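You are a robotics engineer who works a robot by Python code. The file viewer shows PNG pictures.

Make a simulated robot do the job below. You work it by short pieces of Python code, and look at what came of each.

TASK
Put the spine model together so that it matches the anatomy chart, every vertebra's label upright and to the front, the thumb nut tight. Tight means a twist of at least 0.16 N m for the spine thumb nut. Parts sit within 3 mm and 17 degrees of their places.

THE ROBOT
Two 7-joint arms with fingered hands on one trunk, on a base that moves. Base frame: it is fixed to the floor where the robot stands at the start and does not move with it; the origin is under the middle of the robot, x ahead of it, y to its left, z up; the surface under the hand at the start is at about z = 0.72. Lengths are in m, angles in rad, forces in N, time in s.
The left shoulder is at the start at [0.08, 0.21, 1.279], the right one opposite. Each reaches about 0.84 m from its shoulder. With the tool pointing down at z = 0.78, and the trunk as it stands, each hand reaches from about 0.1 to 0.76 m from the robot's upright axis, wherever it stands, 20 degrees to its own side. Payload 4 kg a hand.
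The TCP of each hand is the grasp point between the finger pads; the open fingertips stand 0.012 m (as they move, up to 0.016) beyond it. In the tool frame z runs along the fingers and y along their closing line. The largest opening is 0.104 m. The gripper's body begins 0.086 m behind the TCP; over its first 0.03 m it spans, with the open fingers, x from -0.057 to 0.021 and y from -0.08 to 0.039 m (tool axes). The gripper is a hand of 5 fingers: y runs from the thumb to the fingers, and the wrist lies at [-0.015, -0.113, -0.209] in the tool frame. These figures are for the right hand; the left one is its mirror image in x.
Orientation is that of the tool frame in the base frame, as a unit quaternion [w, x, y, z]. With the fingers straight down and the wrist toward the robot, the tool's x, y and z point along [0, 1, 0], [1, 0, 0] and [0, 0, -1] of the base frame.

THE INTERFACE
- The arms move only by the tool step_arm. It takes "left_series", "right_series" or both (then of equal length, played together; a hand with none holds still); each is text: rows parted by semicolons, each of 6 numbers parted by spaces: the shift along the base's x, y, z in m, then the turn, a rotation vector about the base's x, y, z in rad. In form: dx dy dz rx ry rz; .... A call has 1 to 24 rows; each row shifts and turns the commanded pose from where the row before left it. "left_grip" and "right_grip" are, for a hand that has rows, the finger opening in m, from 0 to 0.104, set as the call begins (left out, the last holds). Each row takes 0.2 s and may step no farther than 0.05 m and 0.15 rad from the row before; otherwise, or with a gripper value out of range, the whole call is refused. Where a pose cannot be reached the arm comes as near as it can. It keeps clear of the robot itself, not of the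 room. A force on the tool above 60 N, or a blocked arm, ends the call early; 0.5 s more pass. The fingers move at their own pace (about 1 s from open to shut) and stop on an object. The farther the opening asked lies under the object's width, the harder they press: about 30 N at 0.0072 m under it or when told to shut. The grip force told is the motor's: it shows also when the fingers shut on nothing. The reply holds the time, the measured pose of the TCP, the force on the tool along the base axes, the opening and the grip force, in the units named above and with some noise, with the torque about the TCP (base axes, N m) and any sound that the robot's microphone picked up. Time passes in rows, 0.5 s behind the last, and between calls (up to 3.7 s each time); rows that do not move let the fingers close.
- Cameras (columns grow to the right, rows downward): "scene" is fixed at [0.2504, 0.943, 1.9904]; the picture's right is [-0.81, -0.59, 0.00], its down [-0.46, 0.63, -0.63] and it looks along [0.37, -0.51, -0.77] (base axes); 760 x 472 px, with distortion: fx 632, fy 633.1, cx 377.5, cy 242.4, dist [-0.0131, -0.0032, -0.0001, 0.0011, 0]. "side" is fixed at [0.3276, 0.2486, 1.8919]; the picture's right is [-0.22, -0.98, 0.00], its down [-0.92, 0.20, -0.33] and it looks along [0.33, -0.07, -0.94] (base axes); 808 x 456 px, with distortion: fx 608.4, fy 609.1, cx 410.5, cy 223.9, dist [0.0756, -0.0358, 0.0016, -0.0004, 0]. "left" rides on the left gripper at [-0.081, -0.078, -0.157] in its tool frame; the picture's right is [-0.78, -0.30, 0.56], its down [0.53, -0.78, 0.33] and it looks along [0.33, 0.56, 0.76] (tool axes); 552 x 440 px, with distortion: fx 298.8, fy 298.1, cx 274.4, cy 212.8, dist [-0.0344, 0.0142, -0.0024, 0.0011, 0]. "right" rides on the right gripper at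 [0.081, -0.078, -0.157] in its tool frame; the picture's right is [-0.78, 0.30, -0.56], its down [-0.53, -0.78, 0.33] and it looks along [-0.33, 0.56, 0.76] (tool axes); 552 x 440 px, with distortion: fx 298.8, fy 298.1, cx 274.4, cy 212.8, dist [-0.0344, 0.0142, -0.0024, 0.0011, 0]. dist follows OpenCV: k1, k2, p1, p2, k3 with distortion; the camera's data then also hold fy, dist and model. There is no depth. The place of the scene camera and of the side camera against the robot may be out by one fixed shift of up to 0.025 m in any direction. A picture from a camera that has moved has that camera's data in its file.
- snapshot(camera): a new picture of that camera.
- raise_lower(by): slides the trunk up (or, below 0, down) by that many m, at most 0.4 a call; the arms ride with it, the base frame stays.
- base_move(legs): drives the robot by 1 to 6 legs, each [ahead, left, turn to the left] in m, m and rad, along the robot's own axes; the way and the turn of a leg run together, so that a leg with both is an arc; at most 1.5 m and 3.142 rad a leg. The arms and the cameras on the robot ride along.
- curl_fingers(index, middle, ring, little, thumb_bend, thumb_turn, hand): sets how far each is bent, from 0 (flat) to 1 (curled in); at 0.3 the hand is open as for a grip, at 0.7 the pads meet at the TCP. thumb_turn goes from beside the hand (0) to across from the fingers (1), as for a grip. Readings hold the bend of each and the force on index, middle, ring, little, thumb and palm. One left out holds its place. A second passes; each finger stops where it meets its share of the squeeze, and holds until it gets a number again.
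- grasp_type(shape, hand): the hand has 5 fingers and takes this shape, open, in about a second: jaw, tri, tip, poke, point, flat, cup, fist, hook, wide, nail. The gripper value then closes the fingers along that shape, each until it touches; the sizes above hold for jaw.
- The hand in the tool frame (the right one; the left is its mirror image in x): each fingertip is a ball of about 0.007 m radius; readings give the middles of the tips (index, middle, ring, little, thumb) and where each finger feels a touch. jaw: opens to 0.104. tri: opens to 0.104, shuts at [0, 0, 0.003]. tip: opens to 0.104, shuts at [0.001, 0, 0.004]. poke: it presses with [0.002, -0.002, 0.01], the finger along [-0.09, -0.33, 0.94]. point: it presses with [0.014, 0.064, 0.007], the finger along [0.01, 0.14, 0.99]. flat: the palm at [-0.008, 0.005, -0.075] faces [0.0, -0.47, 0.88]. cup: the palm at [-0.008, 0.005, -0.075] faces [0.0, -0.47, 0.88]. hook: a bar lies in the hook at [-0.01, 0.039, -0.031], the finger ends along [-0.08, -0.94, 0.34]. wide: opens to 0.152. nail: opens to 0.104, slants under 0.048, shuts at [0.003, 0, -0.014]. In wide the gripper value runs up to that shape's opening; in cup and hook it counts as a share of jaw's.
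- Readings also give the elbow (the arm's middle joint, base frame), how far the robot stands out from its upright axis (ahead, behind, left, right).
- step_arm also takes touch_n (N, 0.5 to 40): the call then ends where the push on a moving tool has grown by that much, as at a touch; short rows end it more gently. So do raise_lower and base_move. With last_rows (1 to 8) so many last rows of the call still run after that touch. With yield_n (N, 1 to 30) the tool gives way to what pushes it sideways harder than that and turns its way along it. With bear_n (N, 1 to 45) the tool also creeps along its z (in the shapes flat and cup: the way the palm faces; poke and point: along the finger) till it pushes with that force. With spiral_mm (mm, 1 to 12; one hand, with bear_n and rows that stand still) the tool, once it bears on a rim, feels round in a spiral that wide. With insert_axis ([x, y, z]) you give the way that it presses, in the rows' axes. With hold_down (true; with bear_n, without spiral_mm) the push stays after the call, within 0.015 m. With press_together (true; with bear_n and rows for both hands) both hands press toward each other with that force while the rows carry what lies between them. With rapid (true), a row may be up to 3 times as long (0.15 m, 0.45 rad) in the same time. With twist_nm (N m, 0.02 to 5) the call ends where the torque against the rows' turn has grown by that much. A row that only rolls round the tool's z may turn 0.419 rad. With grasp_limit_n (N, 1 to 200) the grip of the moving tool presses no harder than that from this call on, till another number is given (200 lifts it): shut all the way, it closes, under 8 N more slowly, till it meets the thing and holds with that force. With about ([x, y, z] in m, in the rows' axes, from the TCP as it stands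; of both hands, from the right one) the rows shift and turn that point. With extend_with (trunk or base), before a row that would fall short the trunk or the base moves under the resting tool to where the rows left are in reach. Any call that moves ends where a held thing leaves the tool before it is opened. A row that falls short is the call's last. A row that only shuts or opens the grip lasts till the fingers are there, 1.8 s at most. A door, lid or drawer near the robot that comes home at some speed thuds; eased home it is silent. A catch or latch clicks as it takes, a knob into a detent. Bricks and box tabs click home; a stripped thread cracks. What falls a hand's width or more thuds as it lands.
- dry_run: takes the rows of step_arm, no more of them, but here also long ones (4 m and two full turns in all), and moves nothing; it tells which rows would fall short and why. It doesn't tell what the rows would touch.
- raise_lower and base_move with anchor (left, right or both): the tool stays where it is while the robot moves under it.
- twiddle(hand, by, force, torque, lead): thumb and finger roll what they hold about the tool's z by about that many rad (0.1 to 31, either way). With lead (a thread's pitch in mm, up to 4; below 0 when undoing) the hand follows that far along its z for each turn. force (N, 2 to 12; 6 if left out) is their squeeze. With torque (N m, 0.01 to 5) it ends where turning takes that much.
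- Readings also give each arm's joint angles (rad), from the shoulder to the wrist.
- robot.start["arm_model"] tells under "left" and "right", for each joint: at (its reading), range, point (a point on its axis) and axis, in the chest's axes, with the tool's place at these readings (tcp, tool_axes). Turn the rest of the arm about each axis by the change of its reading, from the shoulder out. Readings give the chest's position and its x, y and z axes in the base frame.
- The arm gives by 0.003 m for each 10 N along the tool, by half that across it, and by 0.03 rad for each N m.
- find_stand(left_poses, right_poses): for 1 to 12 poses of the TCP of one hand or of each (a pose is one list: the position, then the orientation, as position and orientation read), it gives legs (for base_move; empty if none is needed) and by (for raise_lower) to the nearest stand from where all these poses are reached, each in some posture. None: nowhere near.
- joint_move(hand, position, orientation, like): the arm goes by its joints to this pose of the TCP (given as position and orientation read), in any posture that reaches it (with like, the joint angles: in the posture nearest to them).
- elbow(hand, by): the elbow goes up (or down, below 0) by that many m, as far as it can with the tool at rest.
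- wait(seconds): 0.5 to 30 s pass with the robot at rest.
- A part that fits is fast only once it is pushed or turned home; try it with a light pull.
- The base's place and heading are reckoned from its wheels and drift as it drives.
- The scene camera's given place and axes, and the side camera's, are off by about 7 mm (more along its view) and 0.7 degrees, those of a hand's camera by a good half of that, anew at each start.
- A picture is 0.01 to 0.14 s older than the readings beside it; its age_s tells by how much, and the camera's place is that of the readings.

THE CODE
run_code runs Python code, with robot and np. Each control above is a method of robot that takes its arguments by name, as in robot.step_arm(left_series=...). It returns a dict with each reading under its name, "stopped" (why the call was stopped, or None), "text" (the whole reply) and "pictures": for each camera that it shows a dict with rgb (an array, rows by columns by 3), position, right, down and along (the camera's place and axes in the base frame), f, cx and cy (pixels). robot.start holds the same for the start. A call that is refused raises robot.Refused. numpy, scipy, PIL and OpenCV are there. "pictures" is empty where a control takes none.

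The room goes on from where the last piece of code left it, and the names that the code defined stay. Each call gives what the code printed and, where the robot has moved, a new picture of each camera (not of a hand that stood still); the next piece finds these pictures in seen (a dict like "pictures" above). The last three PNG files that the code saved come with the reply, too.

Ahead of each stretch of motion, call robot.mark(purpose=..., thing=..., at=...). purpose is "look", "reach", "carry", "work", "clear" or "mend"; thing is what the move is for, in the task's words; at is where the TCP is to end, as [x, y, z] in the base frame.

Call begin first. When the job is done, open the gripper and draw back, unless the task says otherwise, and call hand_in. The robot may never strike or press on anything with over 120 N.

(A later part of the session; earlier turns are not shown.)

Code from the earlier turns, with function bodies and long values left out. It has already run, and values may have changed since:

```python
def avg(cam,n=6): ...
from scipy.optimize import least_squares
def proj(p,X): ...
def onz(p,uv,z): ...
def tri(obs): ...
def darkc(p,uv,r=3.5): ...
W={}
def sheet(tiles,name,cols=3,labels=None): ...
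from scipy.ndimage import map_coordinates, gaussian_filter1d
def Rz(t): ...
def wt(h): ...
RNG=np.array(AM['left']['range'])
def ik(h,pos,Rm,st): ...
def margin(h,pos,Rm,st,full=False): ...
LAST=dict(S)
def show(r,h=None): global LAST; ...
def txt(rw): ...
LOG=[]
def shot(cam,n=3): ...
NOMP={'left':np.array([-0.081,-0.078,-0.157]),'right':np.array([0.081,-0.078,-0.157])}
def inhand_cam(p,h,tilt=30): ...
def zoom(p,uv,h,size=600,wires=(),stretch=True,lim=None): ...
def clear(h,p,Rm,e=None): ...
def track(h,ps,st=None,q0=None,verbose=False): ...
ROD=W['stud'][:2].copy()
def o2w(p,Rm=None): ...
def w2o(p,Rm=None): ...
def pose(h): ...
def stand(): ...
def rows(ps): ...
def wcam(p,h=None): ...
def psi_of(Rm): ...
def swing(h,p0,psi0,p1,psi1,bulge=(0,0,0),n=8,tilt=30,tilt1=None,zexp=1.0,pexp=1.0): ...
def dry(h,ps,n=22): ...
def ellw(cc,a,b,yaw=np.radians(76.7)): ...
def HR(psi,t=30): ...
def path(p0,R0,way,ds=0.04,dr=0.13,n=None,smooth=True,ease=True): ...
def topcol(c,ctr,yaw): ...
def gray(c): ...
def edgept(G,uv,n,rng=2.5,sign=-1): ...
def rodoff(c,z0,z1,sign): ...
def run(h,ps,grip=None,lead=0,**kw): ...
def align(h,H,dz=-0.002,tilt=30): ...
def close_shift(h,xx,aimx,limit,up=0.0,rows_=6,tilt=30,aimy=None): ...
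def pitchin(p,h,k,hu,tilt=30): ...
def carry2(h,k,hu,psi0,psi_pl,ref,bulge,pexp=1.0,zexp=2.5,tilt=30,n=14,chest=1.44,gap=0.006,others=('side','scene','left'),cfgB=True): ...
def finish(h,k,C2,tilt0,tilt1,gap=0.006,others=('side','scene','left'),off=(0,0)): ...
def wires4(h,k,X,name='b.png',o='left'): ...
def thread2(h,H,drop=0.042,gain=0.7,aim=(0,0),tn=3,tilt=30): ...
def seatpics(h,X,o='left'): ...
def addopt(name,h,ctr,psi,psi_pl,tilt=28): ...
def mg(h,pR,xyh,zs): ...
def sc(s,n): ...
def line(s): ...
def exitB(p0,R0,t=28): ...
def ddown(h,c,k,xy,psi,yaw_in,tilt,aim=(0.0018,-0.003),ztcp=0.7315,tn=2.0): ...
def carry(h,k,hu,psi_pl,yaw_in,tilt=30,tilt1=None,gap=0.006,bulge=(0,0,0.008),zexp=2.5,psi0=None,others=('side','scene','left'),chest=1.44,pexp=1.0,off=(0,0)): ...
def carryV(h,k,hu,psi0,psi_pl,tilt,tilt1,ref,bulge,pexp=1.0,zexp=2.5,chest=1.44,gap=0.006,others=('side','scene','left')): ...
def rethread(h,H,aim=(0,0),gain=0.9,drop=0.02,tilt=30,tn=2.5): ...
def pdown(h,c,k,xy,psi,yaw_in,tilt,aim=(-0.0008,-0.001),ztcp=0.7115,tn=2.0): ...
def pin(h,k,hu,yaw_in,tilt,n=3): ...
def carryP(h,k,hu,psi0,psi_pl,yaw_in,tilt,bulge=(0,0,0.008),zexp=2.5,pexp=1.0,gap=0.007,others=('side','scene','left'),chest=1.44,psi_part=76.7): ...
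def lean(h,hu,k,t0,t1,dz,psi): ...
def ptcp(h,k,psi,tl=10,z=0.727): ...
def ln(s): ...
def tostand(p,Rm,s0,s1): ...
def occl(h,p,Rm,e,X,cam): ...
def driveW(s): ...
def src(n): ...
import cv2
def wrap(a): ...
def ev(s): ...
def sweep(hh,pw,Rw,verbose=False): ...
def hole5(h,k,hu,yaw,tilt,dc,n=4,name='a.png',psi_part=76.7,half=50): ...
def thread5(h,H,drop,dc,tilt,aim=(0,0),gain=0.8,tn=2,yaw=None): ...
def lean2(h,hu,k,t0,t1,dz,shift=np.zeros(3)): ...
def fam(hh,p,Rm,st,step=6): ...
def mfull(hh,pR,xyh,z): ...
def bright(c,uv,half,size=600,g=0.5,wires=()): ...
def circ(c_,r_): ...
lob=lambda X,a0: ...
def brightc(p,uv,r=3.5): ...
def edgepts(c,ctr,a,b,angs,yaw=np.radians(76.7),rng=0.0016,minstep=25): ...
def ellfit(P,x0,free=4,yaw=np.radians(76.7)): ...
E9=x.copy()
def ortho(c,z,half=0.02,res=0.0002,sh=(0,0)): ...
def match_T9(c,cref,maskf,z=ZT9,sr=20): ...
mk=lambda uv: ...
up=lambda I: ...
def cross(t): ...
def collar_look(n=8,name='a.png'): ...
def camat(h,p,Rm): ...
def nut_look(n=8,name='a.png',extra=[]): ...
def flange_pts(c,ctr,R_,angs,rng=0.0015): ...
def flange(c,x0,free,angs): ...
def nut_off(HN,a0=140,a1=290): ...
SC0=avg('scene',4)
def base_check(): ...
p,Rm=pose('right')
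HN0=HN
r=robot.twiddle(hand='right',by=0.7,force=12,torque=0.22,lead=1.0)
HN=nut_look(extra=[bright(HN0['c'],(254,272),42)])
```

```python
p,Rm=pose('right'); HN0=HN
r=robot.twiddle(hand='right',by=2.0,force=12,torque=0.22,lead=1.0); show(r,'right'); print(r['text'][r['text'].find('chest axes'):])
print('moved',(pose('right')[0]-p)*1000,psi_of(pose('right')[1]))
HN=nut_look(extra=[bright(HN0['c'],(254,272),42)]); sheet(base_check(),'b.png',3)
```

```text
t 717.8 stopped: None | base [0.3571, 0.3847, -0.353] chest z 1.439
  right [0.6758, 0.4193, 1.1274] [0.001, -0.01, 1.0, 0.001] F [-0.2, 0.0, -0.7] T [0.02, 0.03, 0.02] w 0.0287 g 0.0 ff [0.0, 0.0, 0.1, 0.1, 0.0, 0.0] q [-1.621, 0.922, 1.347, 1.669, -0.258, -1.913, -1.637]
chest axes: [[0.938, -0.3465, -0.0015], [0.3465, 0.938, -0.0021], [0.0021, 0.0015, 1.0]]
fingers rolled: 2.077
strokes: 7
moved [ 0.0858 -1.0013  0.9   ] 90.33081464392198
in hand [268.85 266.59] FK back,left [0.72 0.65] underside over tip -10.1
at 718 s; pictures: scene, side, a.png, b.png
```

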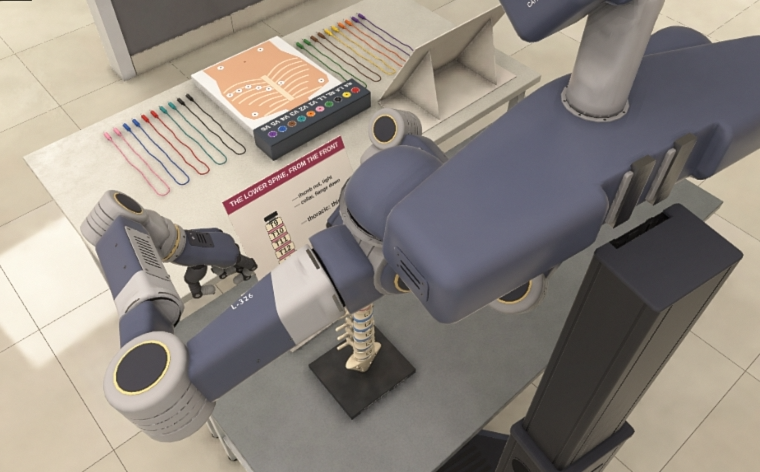

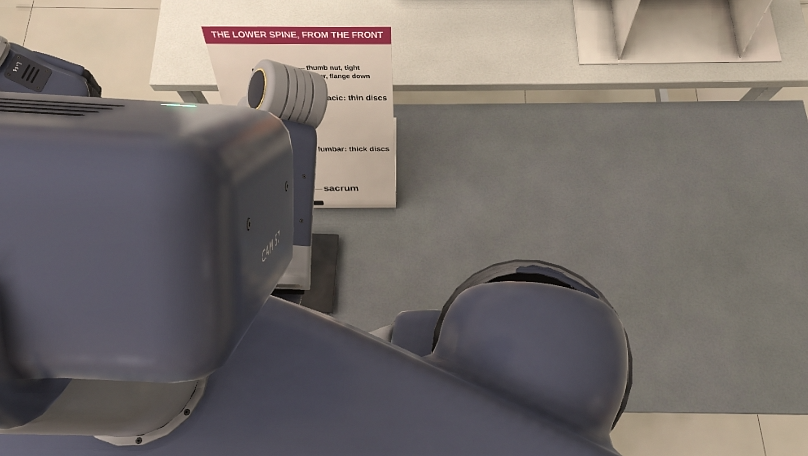

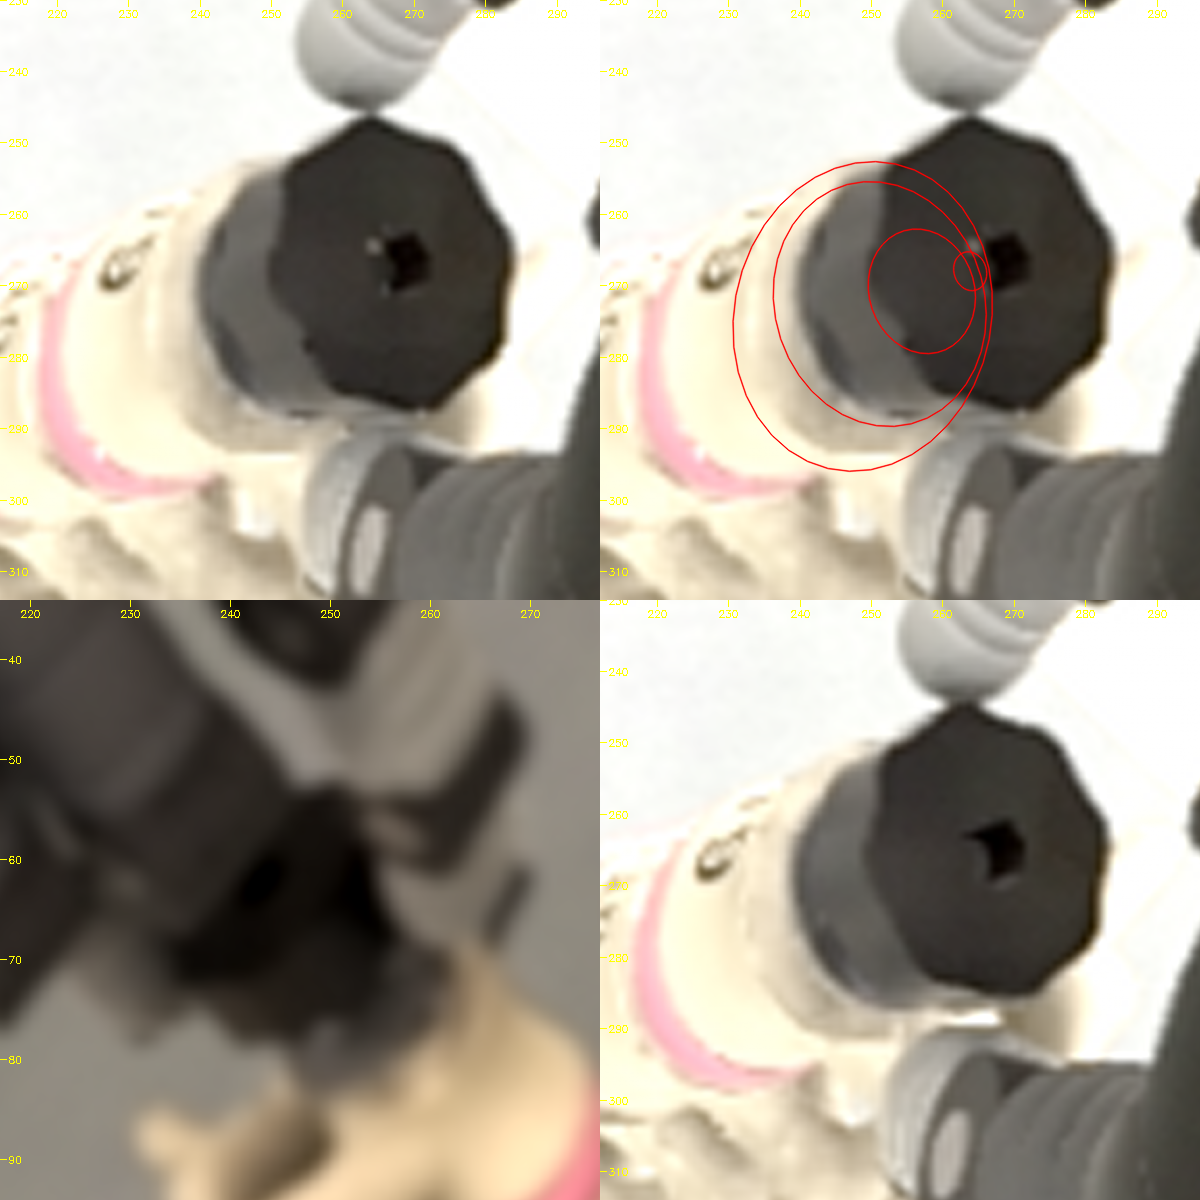

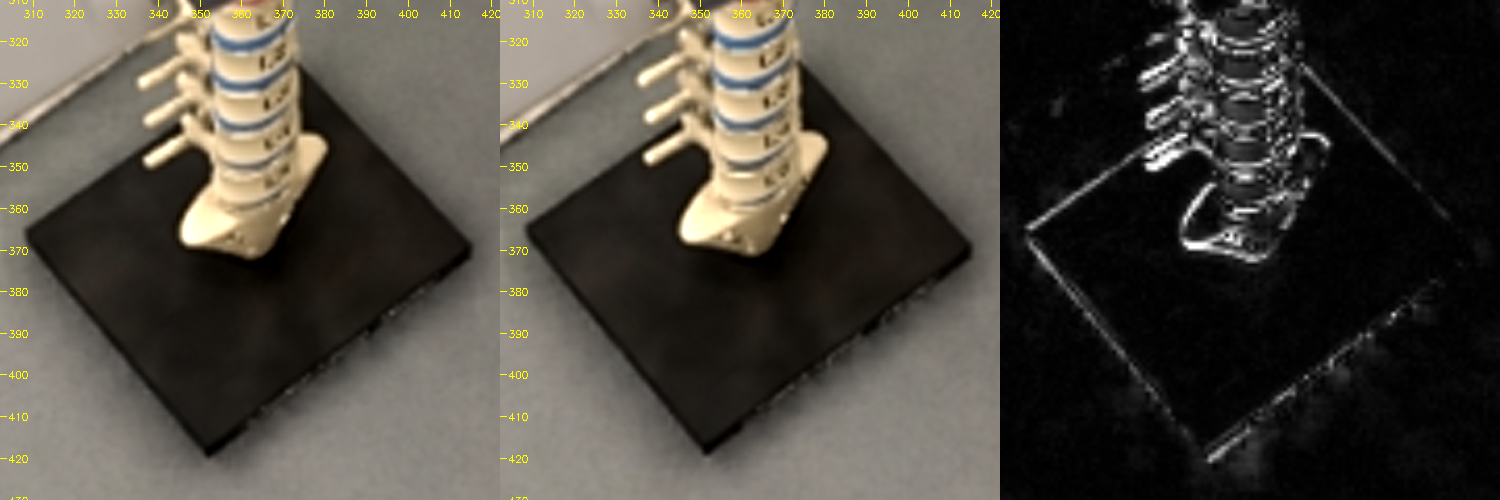

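```python
RP=[p_ for p_ in LOG if p_['cam']=='right'][-8:]
def nut_fit(p_,z=0.0008,x0=(0.001,0.0005)):
    q,_=inhand_cam(p_,'right',0); g=np.log(q['f32'].mean(2)+8); c_=np.array([*x0,z])
    for it in range(3):
        an=np.radians(np.arange(0,360,3)); s=np.linspace(0.0105,0.0165,61); pts=[]
        for t in an:
            P=c_+s[:,None]*np.array([np.cos(t),np.sin(t),0]); uv=proj(q,P); v=map_coordinates(g,[uv[:,1],uv[:,0]],order=3); d=np.gradient(v); j=d.argmax()
            lo,hi=v[:8].mean(),v[min(j+9,60)]
            if hi-lo<0.3 or j<5 or j>55: continue
            vv=np.exp(v); mid=(np.exp(lo)+np.exp(hi))/2; k_=np.argmax(vv>mid)
            if k_>0: pts.append(P[k_-1]+(P[k_]-P[k_-1])*(mid-vv[k_-1])/(vv[k_]-vv[k_-1]))
        pts=np.array(pts)
        def f(x):
            d=pts[:,:2]-x[:2]; a=np.arctan2(d[:,1],d[:,0]); return (np.linalg.norm(d,axis=1)-x[2]-x[3]*np.cos(8*a)-x[4]*np.sin(8*a))*1000
        s_=least_squares(f,[*c_[:2],0.0132,0,0],loss='cauchy',f_scale=0.15,x_scale=1e-3); c_[:2]=s_.x[:2]
    ph=np.degrees(np.arctan2(s_.x[4],s_.x[3]))/8%45
    return c_,s_.x[2],ph,np.hypot(*s_.x[3:]),np.median(np.abs(s_.fun)),q,pts
tiles=[]
for p_ in RP:
    c_,R_,ph,am,e,q,pts=nut_fit(p_); print(p_['state']['time_s'],(c_[:2]*1000).round(2),'R %.2f phase %.1f amp %.2f e %.2f n %d'%(R_*1000,ph,am*1000,e,len(pts)),'tcp z',p_['state']['right_position'][2])
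    tiles.append(bright(q,(264,266),28,400,wires=[np.array([a,a+1e-4]) for a in pts]))
sheet(tiles,'a.png',4); print(r['right_fingertips'])
```

```text
631.5 [0.1  0.99] R 13.16 phase 25.1 amp 0.51 e 0.13 n 116 tcp z 1.1408
632.1 [0.08 0.95] R 13.20 phase 25.1 amp 0.48 e 0.11 n 115 tcp z 1.1386
633.9 [-0.03  0.89] R 13.12 phase 24.3 amp 0.48 e 0.14 n 116 tcp z 1.1306
635.0 [-0.13  0.71] R 13.11 phase 24.1 amp 0.46 e 0.13 n 116 tcp z 1.1308
653.6 [-0.37  0.38] R 13.22 phase 4.9 amp 0.48 e 0.11 n 115 tcp z 1.1294
689.8 [-0.9   0.05] R 13.21 phase 38.1 amp 0.47 e 0.09 n 113 tcp z 1.1264
700.9 [-0.56  0.1 ] R 13.21 phase 35.2 amp 0.44 e 0.09 n 116 tcp z 1.1265
717.8 [ 0.32 -0.73] R 13.23 phase 35.0 amp 0.43 e 0.09 n 116 tcp z 1.1274
[[0.0066, 0.0208, 0.0042], [-0.0073, -0.0028, -0.0516], [-0.0256, -0.0062, -0.0582], [-0.0357, -0.0074, -0.0645], [-0.0095, -0.0204, 0.0036]]
at 718 s; pictures: a.png
```

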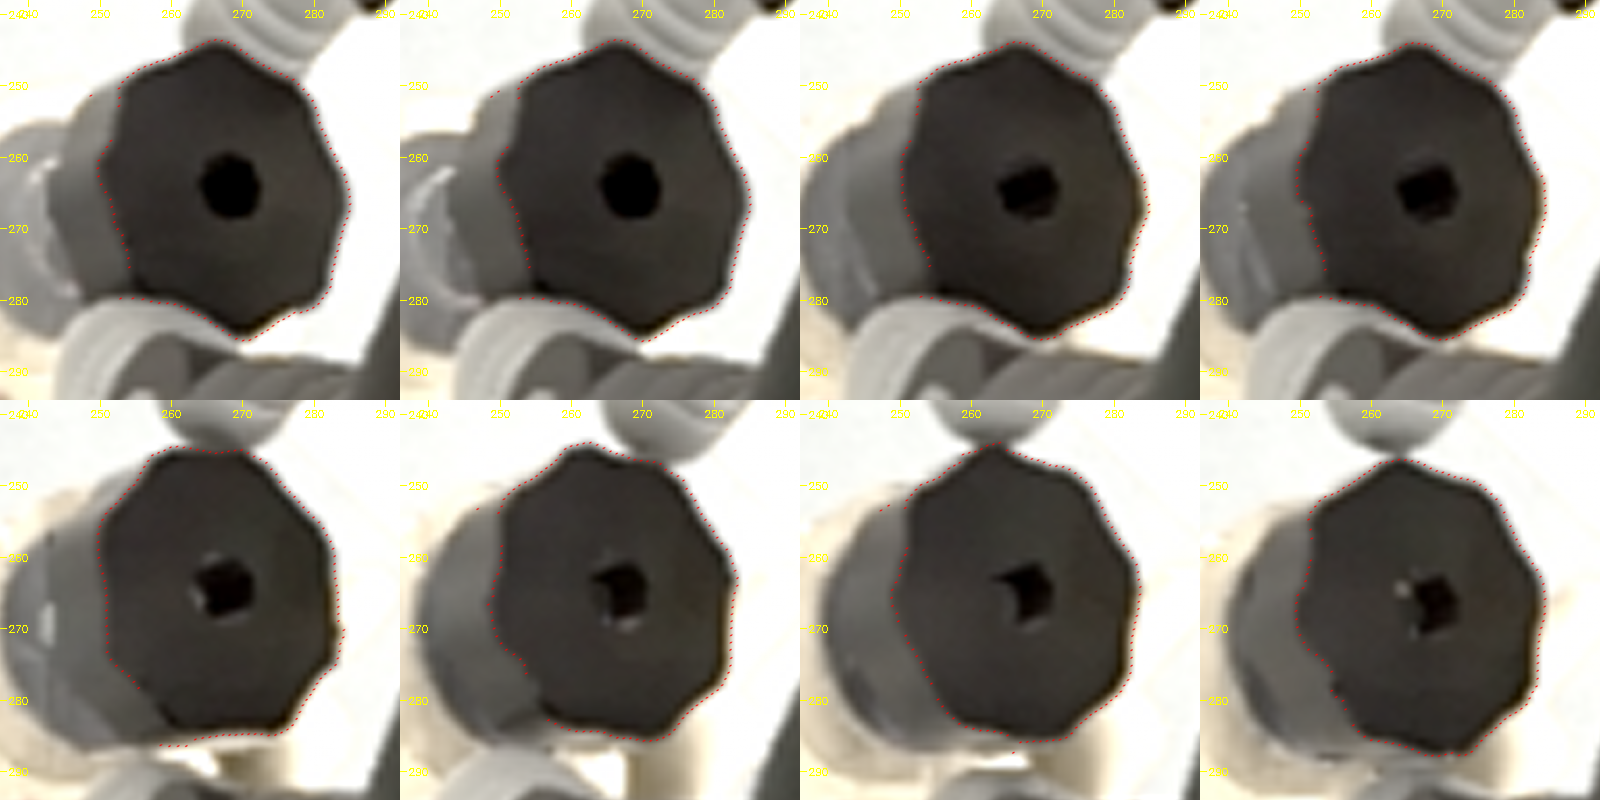

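```python
r=robot.step_arm(right_series='0 -0.0005 -0.0003 0 0 0; 0 -0.0004 -0.0002 0 0 0; 0 0 0 0 0 0; 0 0 0 0 0 0; 0 0 0 0 0 0; 0 0 0 0 0 0',right_grip=0.0,grasp_limit_n=22); show(r,'right'); print(r['right_fingertips'][0],r['right_fingertips'][4],{k:v for k,v in r.items() if 'mean' in k})
def sense(n=12):
    rs=[robot.snapshot(camera='right') for i in range(n)]
    if 'right_wrist_torque' not in rs[0]: print(list(rs[0])); return
    F=np.array([x['right_ft_force'] for x in rs]); T=np.array([x['right_wrist_torque'] for x in rs]); print('F',F.mean(0).round(2),F.std(0).round(2),'T',T.mean(0).round(3),T.std(0).round(3),'t',rs[-1].get('time_s')); return F.mean(0),T.mean(0)
FT0=sense()
G0=shot('right',6); c_,R_,ph,am,e,q,pts=nut_fit(G0); print((c_[:2]*1000).round(2),'phase %.1f'%ph,'psi',psi_of(pose('right')[1]))
```

```text
t 720.0 stopped: None | base [0.3571, 0.3847, -0.353] chest z 1.439
  right [0.6745, 0.4189, 1.1262] [0.001, -0.011, 1.0, 0.001] F [0.6, -1.6, 2.0] T [-0.02, 0.03, 0.09] w 0.0211 g 21.9 ff [21.1, 0.1, 0.0, 0.1, 22.0, 0.0] q [-1.623, 0.918, 1.349, 1.67, -0.255, -1.915, -1.639]
   right_touch [[-0.0004, 0.0154, 0.0035], None, None, None, [0.0005, -0.0119, 0.0029]]
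[0.0001, 0.0192, 0.0041] [-0.0003, -0.017, 0.003] {'left_mean force': [-0.12, -0.18, -0.16], 'right_mean force': [1.39, -1.33, 1.75]}
['stopped', 'text', 'taken', 'pictures']
[1.82 1.09] phase 33.4 psi 90.44539355386144
at 720 s; pictures: scene, right, side
```

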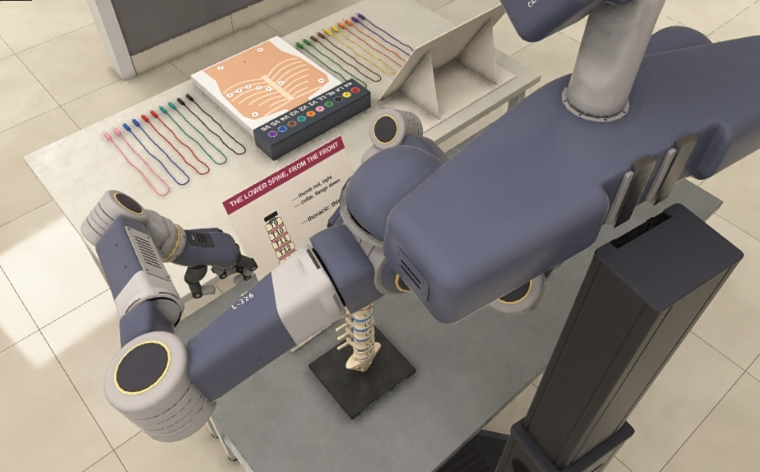

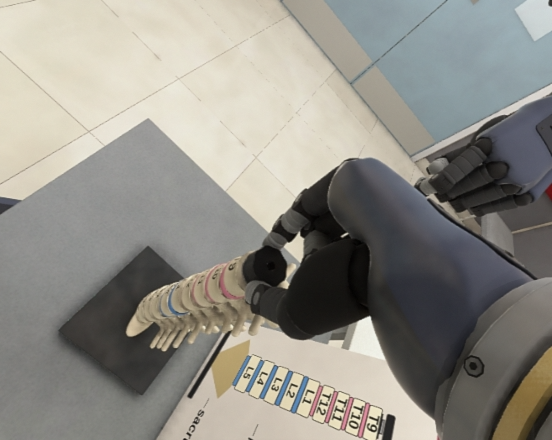

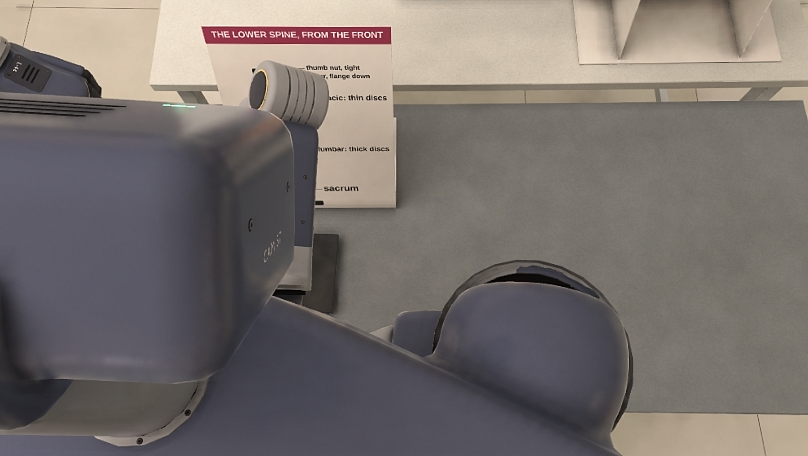

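```python
rw=[np.array([0.00008*(i<6),-0.00008*(i<6),0,0,0,-0.025]) for i in range(16)]
r=robot.step_arm(right_series=txt(rw),twist_nm=0.14,about=[0.0015,0.001,0]); show(r,'right'); print(r['right_fingertips'][0],r['right_fingertips'][4],psi_of(pose('right')[1]))
r=robot.wait(seconds=0.5); show(r,'right'); print({k:v for k,v in r.items() if 'mean' in k})
G1=shot('right',6); c_,R_,ph,am,e,q,pts=nut_fit(G1); ps_=psi_of(pose('right')[1]); print((c_[:2]*1000).round(2),'phase %.1f'%ph,'psi %.1f'%ps_,'world phase %.1f'%((ph+ps_-90.4)%45))
sheet(base_check(),'b.png',3)
```

```text
t 725.0 stopped: stopped in row 15 (right hand): the torque grew by the amount asked; the commanded pose is now the measured one | base [0.3571, 0.3847, -0.353] chest z 1.4391
  right [0.6727, 0.419, 1.1261] [-0.002, 0.152, 0.988, -0.001] F [-5.3, 1.8, 0.7] T [0.01, 0.01, 0.2] w 0.0214 g 22.1 ff [22.5, 0.0, 0.1, 0.0, 19.9, 0.0] q [-1.775, 0.923, 1.456, 1.801, -0.295, -1.731, -1.398]
   right_touch [[-0.0001, 0.0155, 0.0032], None, None, None, [-0.0002, -0.0126, 0.0033]]
[0.0023, 0.0185, 0.003] [0.0, -0.0158, 0.003] 71.69276861980747
t 725.5 stopped: None | base [0.3571, 0.3847, -0.353] chest z 1.4391
  right [0.6728, 0.419, 1.126] [-0.002, 0.152, 0.988, -0.001] F [-5.8, 0.8, -0.8] T [0.04, 0.01, 0.22] w 0.0218 g 22.2 ff [22.7, 0.0, 0.0, 0.0, 19.9, 0.1] q [-1.775, 0.923, 1.456, 1.801, -0.295, -1.733, -1.398]
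   right_touch [[0.0001, 0.0147, 0.0027], None, None, None, [0.0008, -0.0116, 0.0035]]
{'left_mean force': [0.34, -0.18, -0.24], 'right_mean force': [-4.9, 1.27, 0.02]}
[4.1  1.13] phase 7.8 psi 71.7 world phase 34.1
at 725 s; pictures: scene, right, side, b.png
```

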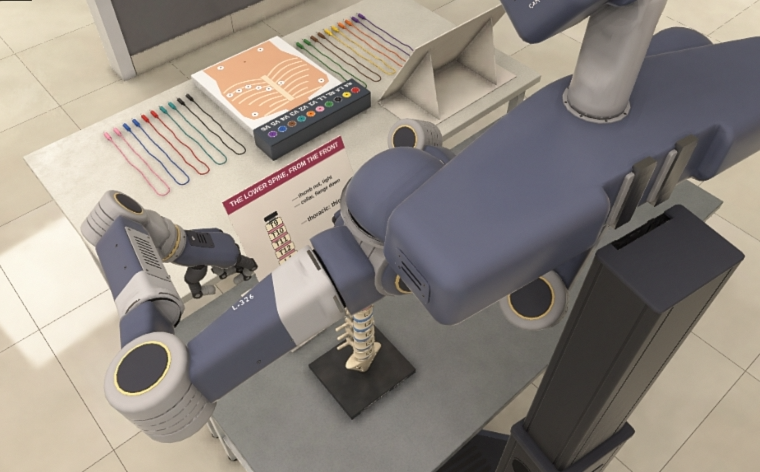

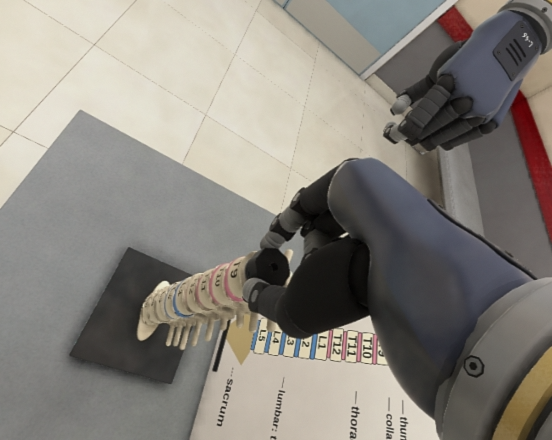

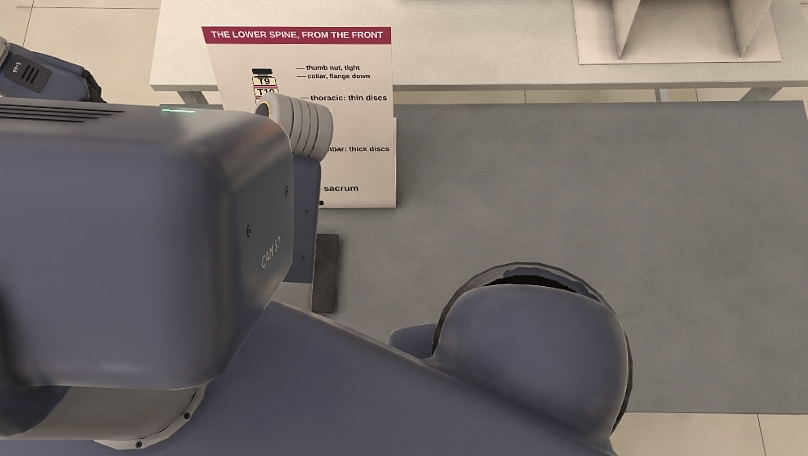

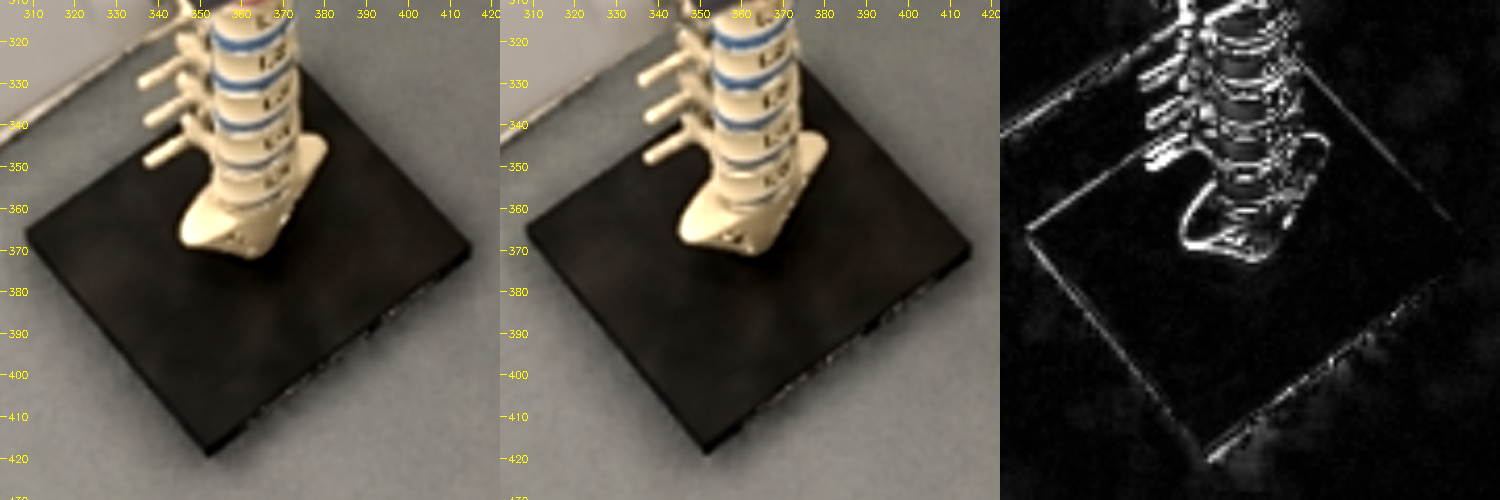

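```python
TT=[0.20,0.22]; FF=[]
for i in range(3):
    r=robot.wait(seconds=0.5); TT.append(r['right_wrist_torque'][2]); FF.append(r['right_mean force'])
show(r,'right'); F=np.mean(FF,0); rr=Rz(np.radians(ps_-90))@np.array([c_[0],c_[1],0])
print(TT,'mean %.3f'%np.mean(TT),'F',F.round(2),'about the stud %.3f'%(np.mean(TT)-np.cross(rr,F)[2]))
G2=shot('right',8); c_,R_,ph,am,e,q,pts=nut_fit(G2,x0=(0.004,0.001)); print((c_[:2]*1000).round(2),'world phase %.1f'%((ph+psi_of(pose('right')[1])-90.4)%45))
L6=shot('left',8); l6=wcam(L6)
sheet([bright(q,(266,268),40),zoom(l6,proj(l6,W['tip'])[0],30)],'a.png',2)
```

```text
t 727.0 stopped: None | base [0.3571, 0.3847, -0.353] chest z 1.4391
  right [0.6728, 0.4191, 1.126] [-0.002, 0.152, 0.988, -0.001] F [-5.1, 0.7, -0.3] T [0.02, -0.03, 0.24] w 0.0218 g 22.4 ff [22.7, 0.0, 0.1, 0.0, 20.0, 0.0] q [-1.775, 0.923, 1.456, 1.801, -0.295, -1.733, -1.398]
   right_touch [[0.0013, 0.0145, 0.0022], None, None, None, [0.0017, -0.0119, 0.0031]]
[0.2, 0.22, 0.23, 0.27, 0.24] mean 0.232 F [-4.68  0.81  0.06] about the stud 0.230
[4.12 1.19] world phase 33.4
at 727 s; pictures: scene, side, a.png
```

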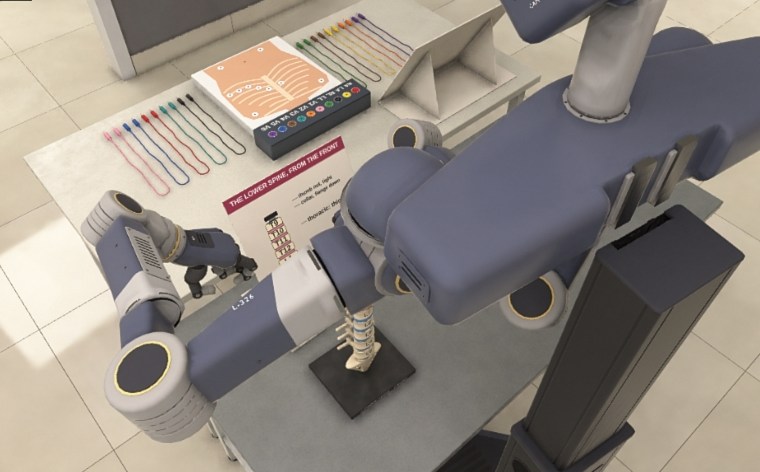

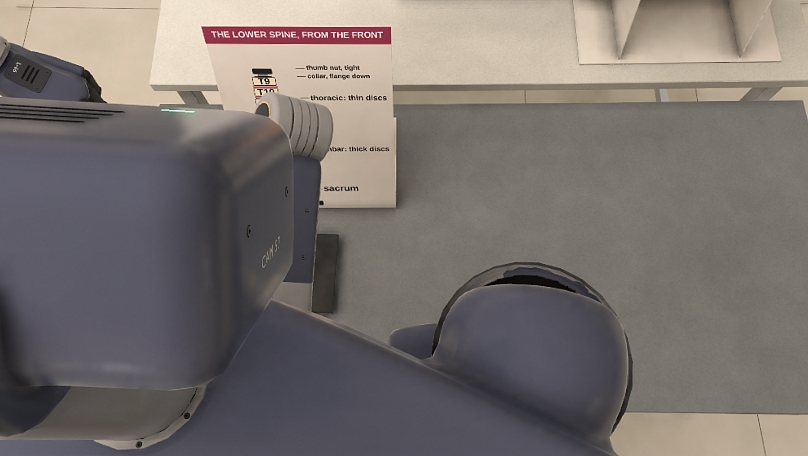

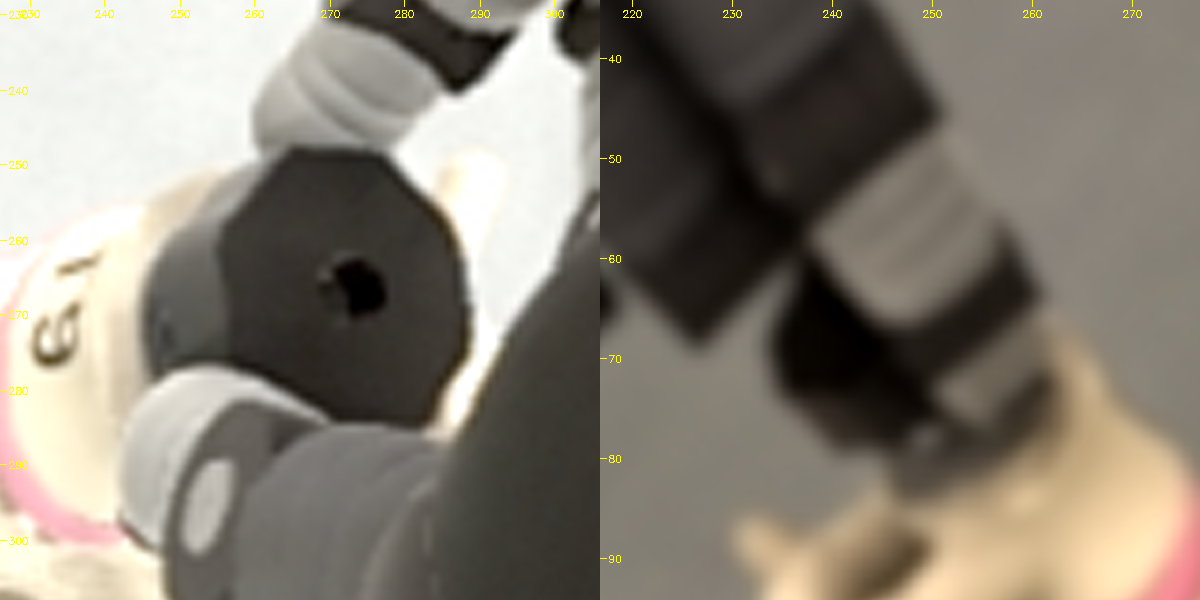

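```python
st=stand(); pr,Rr_=pose('right')
for x,y,psi in[(0.62,0.24,45),(0.62,0.24,30),(0.6,0.22,30),(0.6,0.22,45),(0.64,0.22,40),(0.58,0.24,20),(0.62,0.2,50)]:
    p_=np.array([x,y,1.15]); Rm=HR(psi,0); c=camat('right',p_,Rm)
    way=[(pr+[0,0,0.04],Rr_)]+swing('right',pr+[0,0,0.04],71.7,p_,psi,tilt=0,zexp=0.5); ps=path(pr,Rr_,way,0.035,0.12)
    print(x,y,psi,'m %.2f'%margin('right',p_,Rm,st),proj(c,[[*ROD,1.125],[*ROD,0.82]]).round().tolist(),'view az %.0f'%np.degrees(np.arctan2(*(c['position'][:2]-ROD)[::-1])),clear('right',p_,Rm).round(2),track('right',ps[1:])[0])
```

```text
0.62 0.24 45 m 0.27 [[233.0, 70.0], [152.0, 195.0]] view az -134 [0.14 0.3  0.43] margin 0.06 jump 0.10
0.62 0.24 30 m 0.20 [[182.0, 55.0], [121.0, 194.0]] view az -138 [0.14 0.29 0.43] margin 0.04 jump 0.09
0.6 0.22 30 m 0.14 [[189.0, 34.0], [126.0, 179.0]] view az -138 [0.17 0.31 0.43] margin 0.04 jump 0.11
0.6 0.22 45 m 0.22 [[244.0, 56.0], [161.0, 183.0]] view az -134 [0.16 0.31 0.43] margin 0.00 jump 0.12
0.64 0.22 40 m 0.32 [[189.0, 43.0], [126.0, 186.0]] view az -129 [0.16 0.28 0.43] margin 0.09 jump 0.09
0.58 0.24 20 m 0.06 [[181.0, 40.0], [121.0, 185.0]] view az -147 [0.16 0.32 0.43] margin 0.01 jump 1.01
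0.62 0.2 50 m 0.33 [[238.0, 43.0], [157.0, 175.0]] view az -127 [0.17 0.3  0.43] margin 0.00 jump 0.21
at 727 s; pictures: none, as the robot has not moved
```

```python
endR=np.array([0.655,0.22,1.155])
way=[(pr+[0,0,0.04],Rr_)]+swing('right',pr+[0,0,0.04],71.7,endR,48,tilt=0,zexp=0.5); ps=path(pr,Rr_,way,0.03,0.12); d_=dry('right',ps); print(len(ps),d_,[p_[0].round(3).tolist() for p_ in ps[:6]])
if 'every row is in reach' in d_:
    robot.mark(purpose='clear',thing='thumb nut',at=[float(v) for v in w2o(endR)])
    rw=[np.zeros(6)]*3+rows(ps)
    r=robot.step_arm(right_series=txt(rw),left_series=txt([np.zeros(6)]*len(rw)),right_grip=0.06,left_grip=0.06); show(r)
    FR=shot('right',10); fr=wcam(FR); FL=shot('left',10); fl=wcam(FL)
    sheet([zoom(fr,proj(fr,[*ROD,0.99])[0],95,750),zoom(fl,proj(fl,[*ROD,0.99])[0],95,750)],'a.png',2)
    sheet([bright(fr,proj(fr,[*ROD,1.112])[0],28),bright(fl,proj(fl,[*ROD,1.112])[0],28)],'b.png',2)
```

```text
12 every row is in reach [[0.674, 0.416, 1.126], [0.674, 0.416, 1.134], [0.674, 0.413, 1.149], [0.672, 0.4, 1.162], [0.67, 0.376, 1.165], [0.668, 0.35, 1.164]]
t 732.2 stopped: None | base [0.3571, 0.3847, -0.353] chest z 1.4394
  left [0.8177, 0.605, 1.1334] [0.001, 0.972, -0.233, -0.001] F [0.1, 0.3, -0.5] T [-0.03, 0.0, 0.0] w 0.0597 g 0.1 ff [0.0, 0.0, 0.0, 0.0, 0.0, 0.1] q [1.496, 1.372, -1.7, 1.503, 2.023, -1.508, -1.724]
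  right [0.6579, 0.2209, 1.1553] [0.002, 0.354, 0.935, 0.001] F [1.2, -0.6, -0.1] T [-0.02, -0.01, -0.04] w 0.0608 g 0.0 ff [0.1, 0.0, 0.0, 0.1, 0.0, 0.0] q [-1.4, 0.915, 1.607, 2.171, -0.297, -2.018, -1.618]
at 732 s; pictures: scene, right, left, side, a.png, b.png
```

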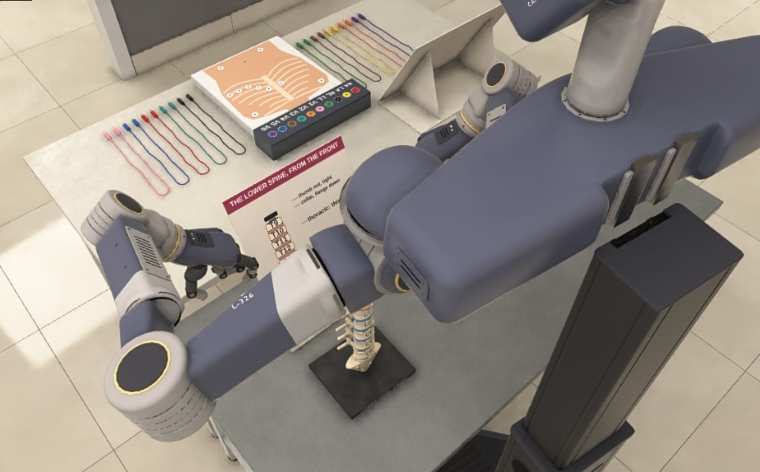

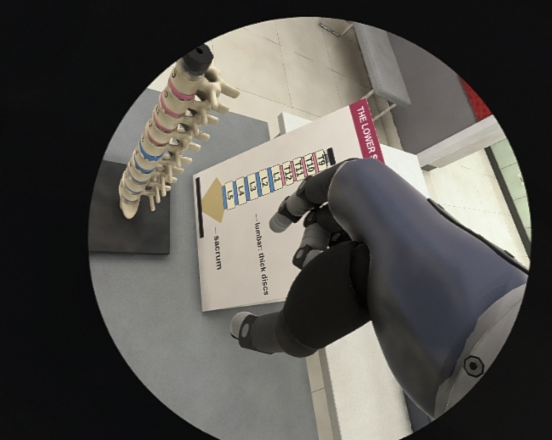

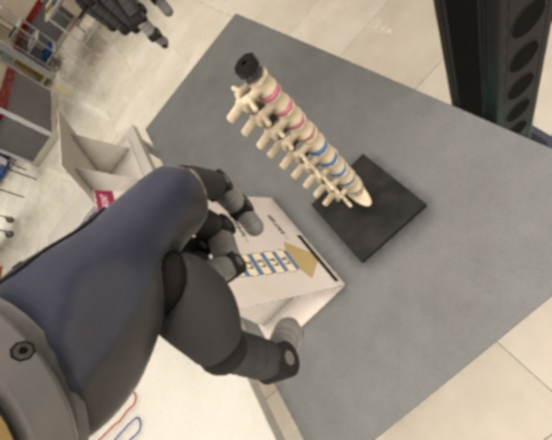

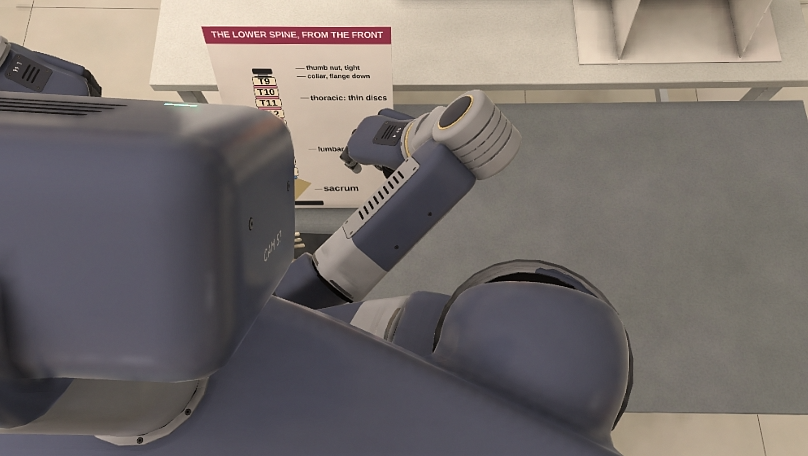

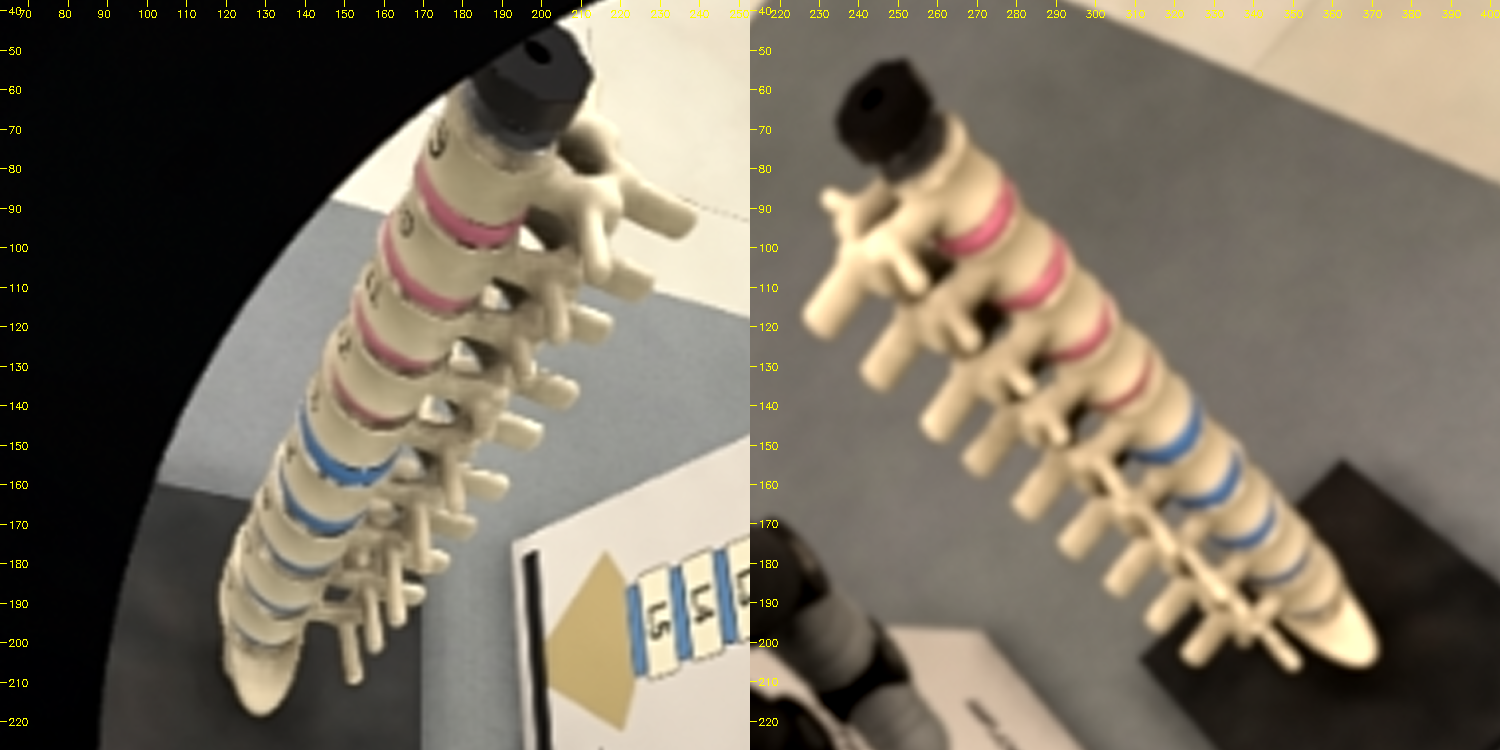

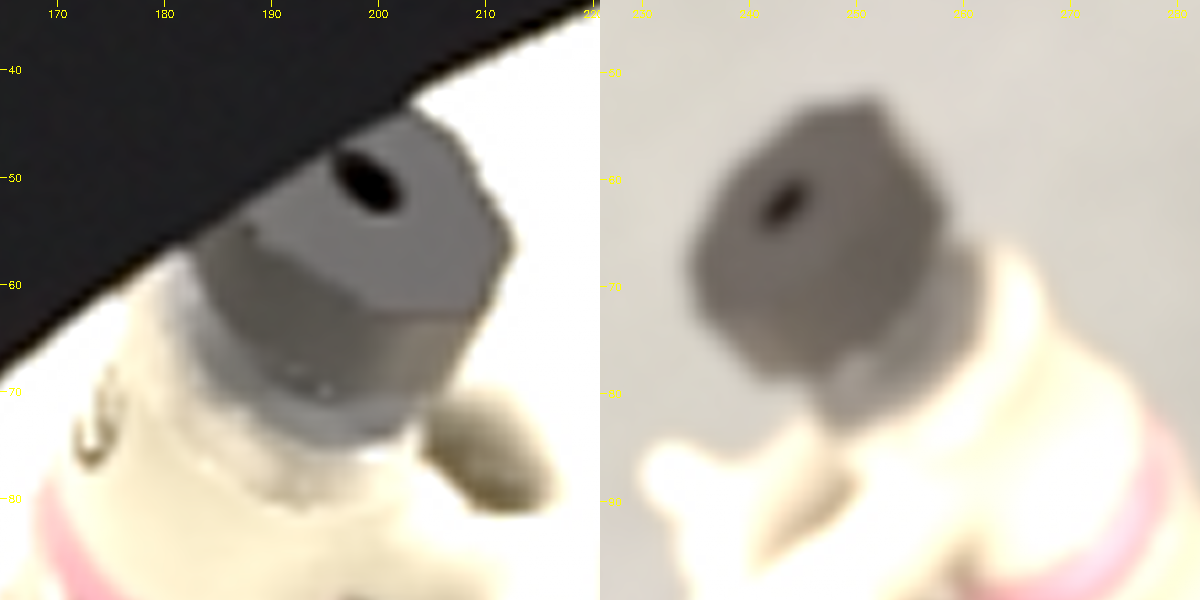

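```python
st=stand(); sh=np.array([st[0],st[1],st[3]])+Rz(st[2])@np.array([0.079,-0.21,0]); el=o2w(LAST['right_elbow']); cp=fr['position']
t=np.clip((cp-sh)@(el-sh)/((el-sh)@(el-sh)),0,1); print('shoulder',sh.round(3),'elbow',el.round(3),'camera',cp.round(3),'to upper arm axis %.3f at %.2f'%(np.linalg.norm(cp-sh-t*(el-sh)),t))
ua=darkc(FR,(199,50.5),4); ub_=darkc(FL,(243.3,62.4),2.5); X,res=tri([(fr,ua),(fl,ub_)]); print('nut top',X,res)
tiles=[]
for c,u_ in((fr,ua),(fl,ub_)):
    Xc_=onz(c,u_,1.128)[0]
    wi=[circ(Xc_,0.0135),circ(Xc_-[0,0,0.009],0.0135),circ(Xc_-[0,0,0.0205],0.012),ellw(Xc_-[0,0,0.0215],E9[2],E9[3])]
    tiles.append(bright(c,proj(c,Xc_-[0,0,0.012])[0],26,wires=wi))
sheet(tiles,'a.png',2)
```

```text
shoulder [0.356 0.162 1.439] elbow [0.465 0.376 1.26 ] camera [0.543 0.214 1.316] to upper arm axis 0.145 at 0.60
nut top [0.6777 0.4156 1.127 ] [array([1.08, 0.42]), array([ 0.76, -0.53])]
at 732 s; pictures: a.png
```

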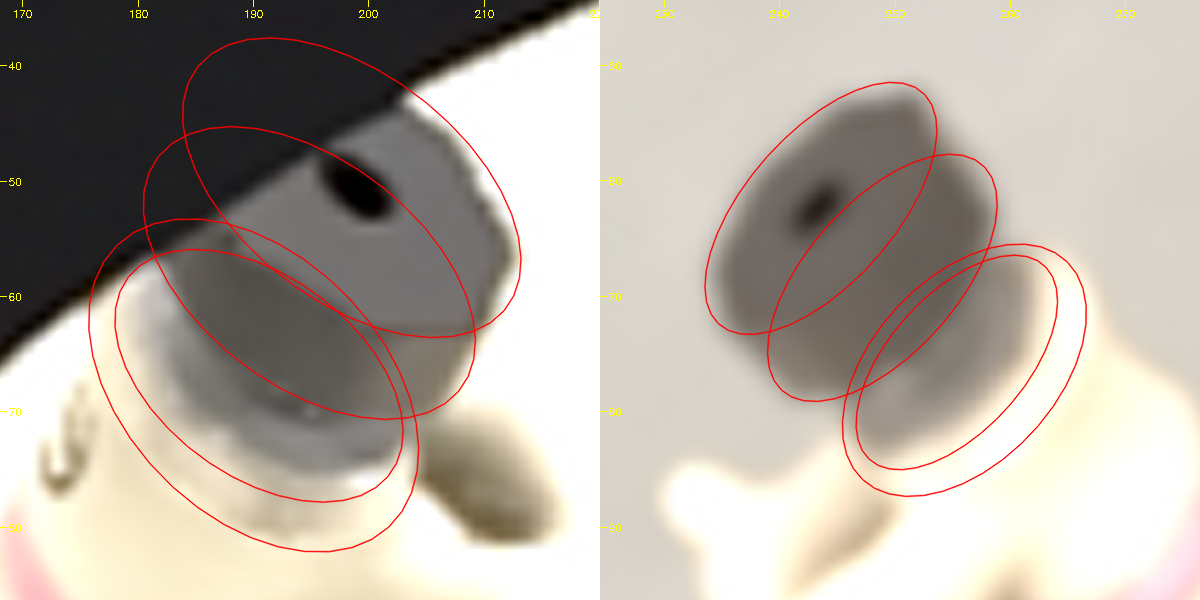

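```python
def cam_fore(p,Rm,e):
    w=p+Rm@wt('right'); c=p+Rm@NOMP['right']; t=np.clip((c-e)@(w-e)/((w-e)@(w-e)),0,1); return np.linalg.norm(c-e-t*(w-e))
pr,Rr_=pose('right'); print('now %.3f'%cam_fore(pr,Rr_,el))
q0=np.array(LAST['right_joint angles'])
for x,y,z,psi in[(0.72,0.16,1.15,10),(0.72,0.16,1.13,0),(0.74,0.12,1.15,0),(0.70,0.14,1.12,-10),(0.74,0.2,1.15,20)]:
    e_=np.array([x,y,z]); way=swing('right',pr,48,e_,psi,tilt=0); ps=path(pr,Rr_,way,0.035,0.12); q=q0.copy(); ds_=[]
    for p_,Rm in ps[1:]:
        Q,E,w,_=ik('right',p_,Rm,st); m=np.minimum(Q-RNG[:,0],RNG[:,1]-Q).min(1); j=(np.linalg.norm(Q-q,axis=1)+2*np.clip(0.35-m,0,None)).argmin(); q=Q[j]; ds_.append(cam_fore(p_,Rm,E[j]))
    print(x,y,z,psi,np.round(ds_,3),track('right',ps[1:]))
```

```text
now 0.014
0.72 0.16 1.15 10 [0.012 0.02  0.03  0.041 0.05  0.06  0.066 0.068] ('margin 0.01 jump 0.10', array([-1.35,  1.09,  1.66,  2.08, -0.5 , -1.51, -1.23]), 'rod,chart,table', array([0.16 , 0.183, 0.43 ]))
0.72 0.16 1.13 0 [0.013 0.02  0.031 0.043 0.052 0.062 0.072 0.081 0.087 0.089] ('margin 0.02 jump 0.11', array([-1.46,  1.06,  1.73,  2.08, -0.5 , -1.34, -1.03]), 'rod,chart,table', array([0.159, 0.174, 0.41 ]))
0.74 0.12 1.15 0 [0.012 0.019 0.028 0.038 0.049 0.056 0.064 0.073 0.077 0.079] ('margin 0.01 jump 0.10', array([-1.23,  1.16,  1.65,  2.01, -0.58, -1.4 , -1.17]), 'rod,chart,table', array([0.161, 0.165, 0.43 ]))
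0.7 0.14 1.12 -10 [0.013 0.021 0.032 0.044 0.053 0.064 0.074 0.083 0.092 0.096 0.098] ('margin 0.02 jump 0.11', array([-1.52,  1.04,  1.82,  2.13, -0.5 , -1.24, -0.91]), 'rod,chart,table', array([0.16 , 0.188, 0.4  ]))
0.74 0.2 1.15 20 [0.018 0.025 0.036 0.048 0.057 0.064 0.066] ('margin 0.04 jump 0.11', array([-1.37,  1.16,  1.64,  1.99, -0.54, -1.51, -1.32]), 'rod,chart,table', array([0.159, 0.175, 0.43 ]))
at 732 s; pictures: none, as the robot has not moved
```

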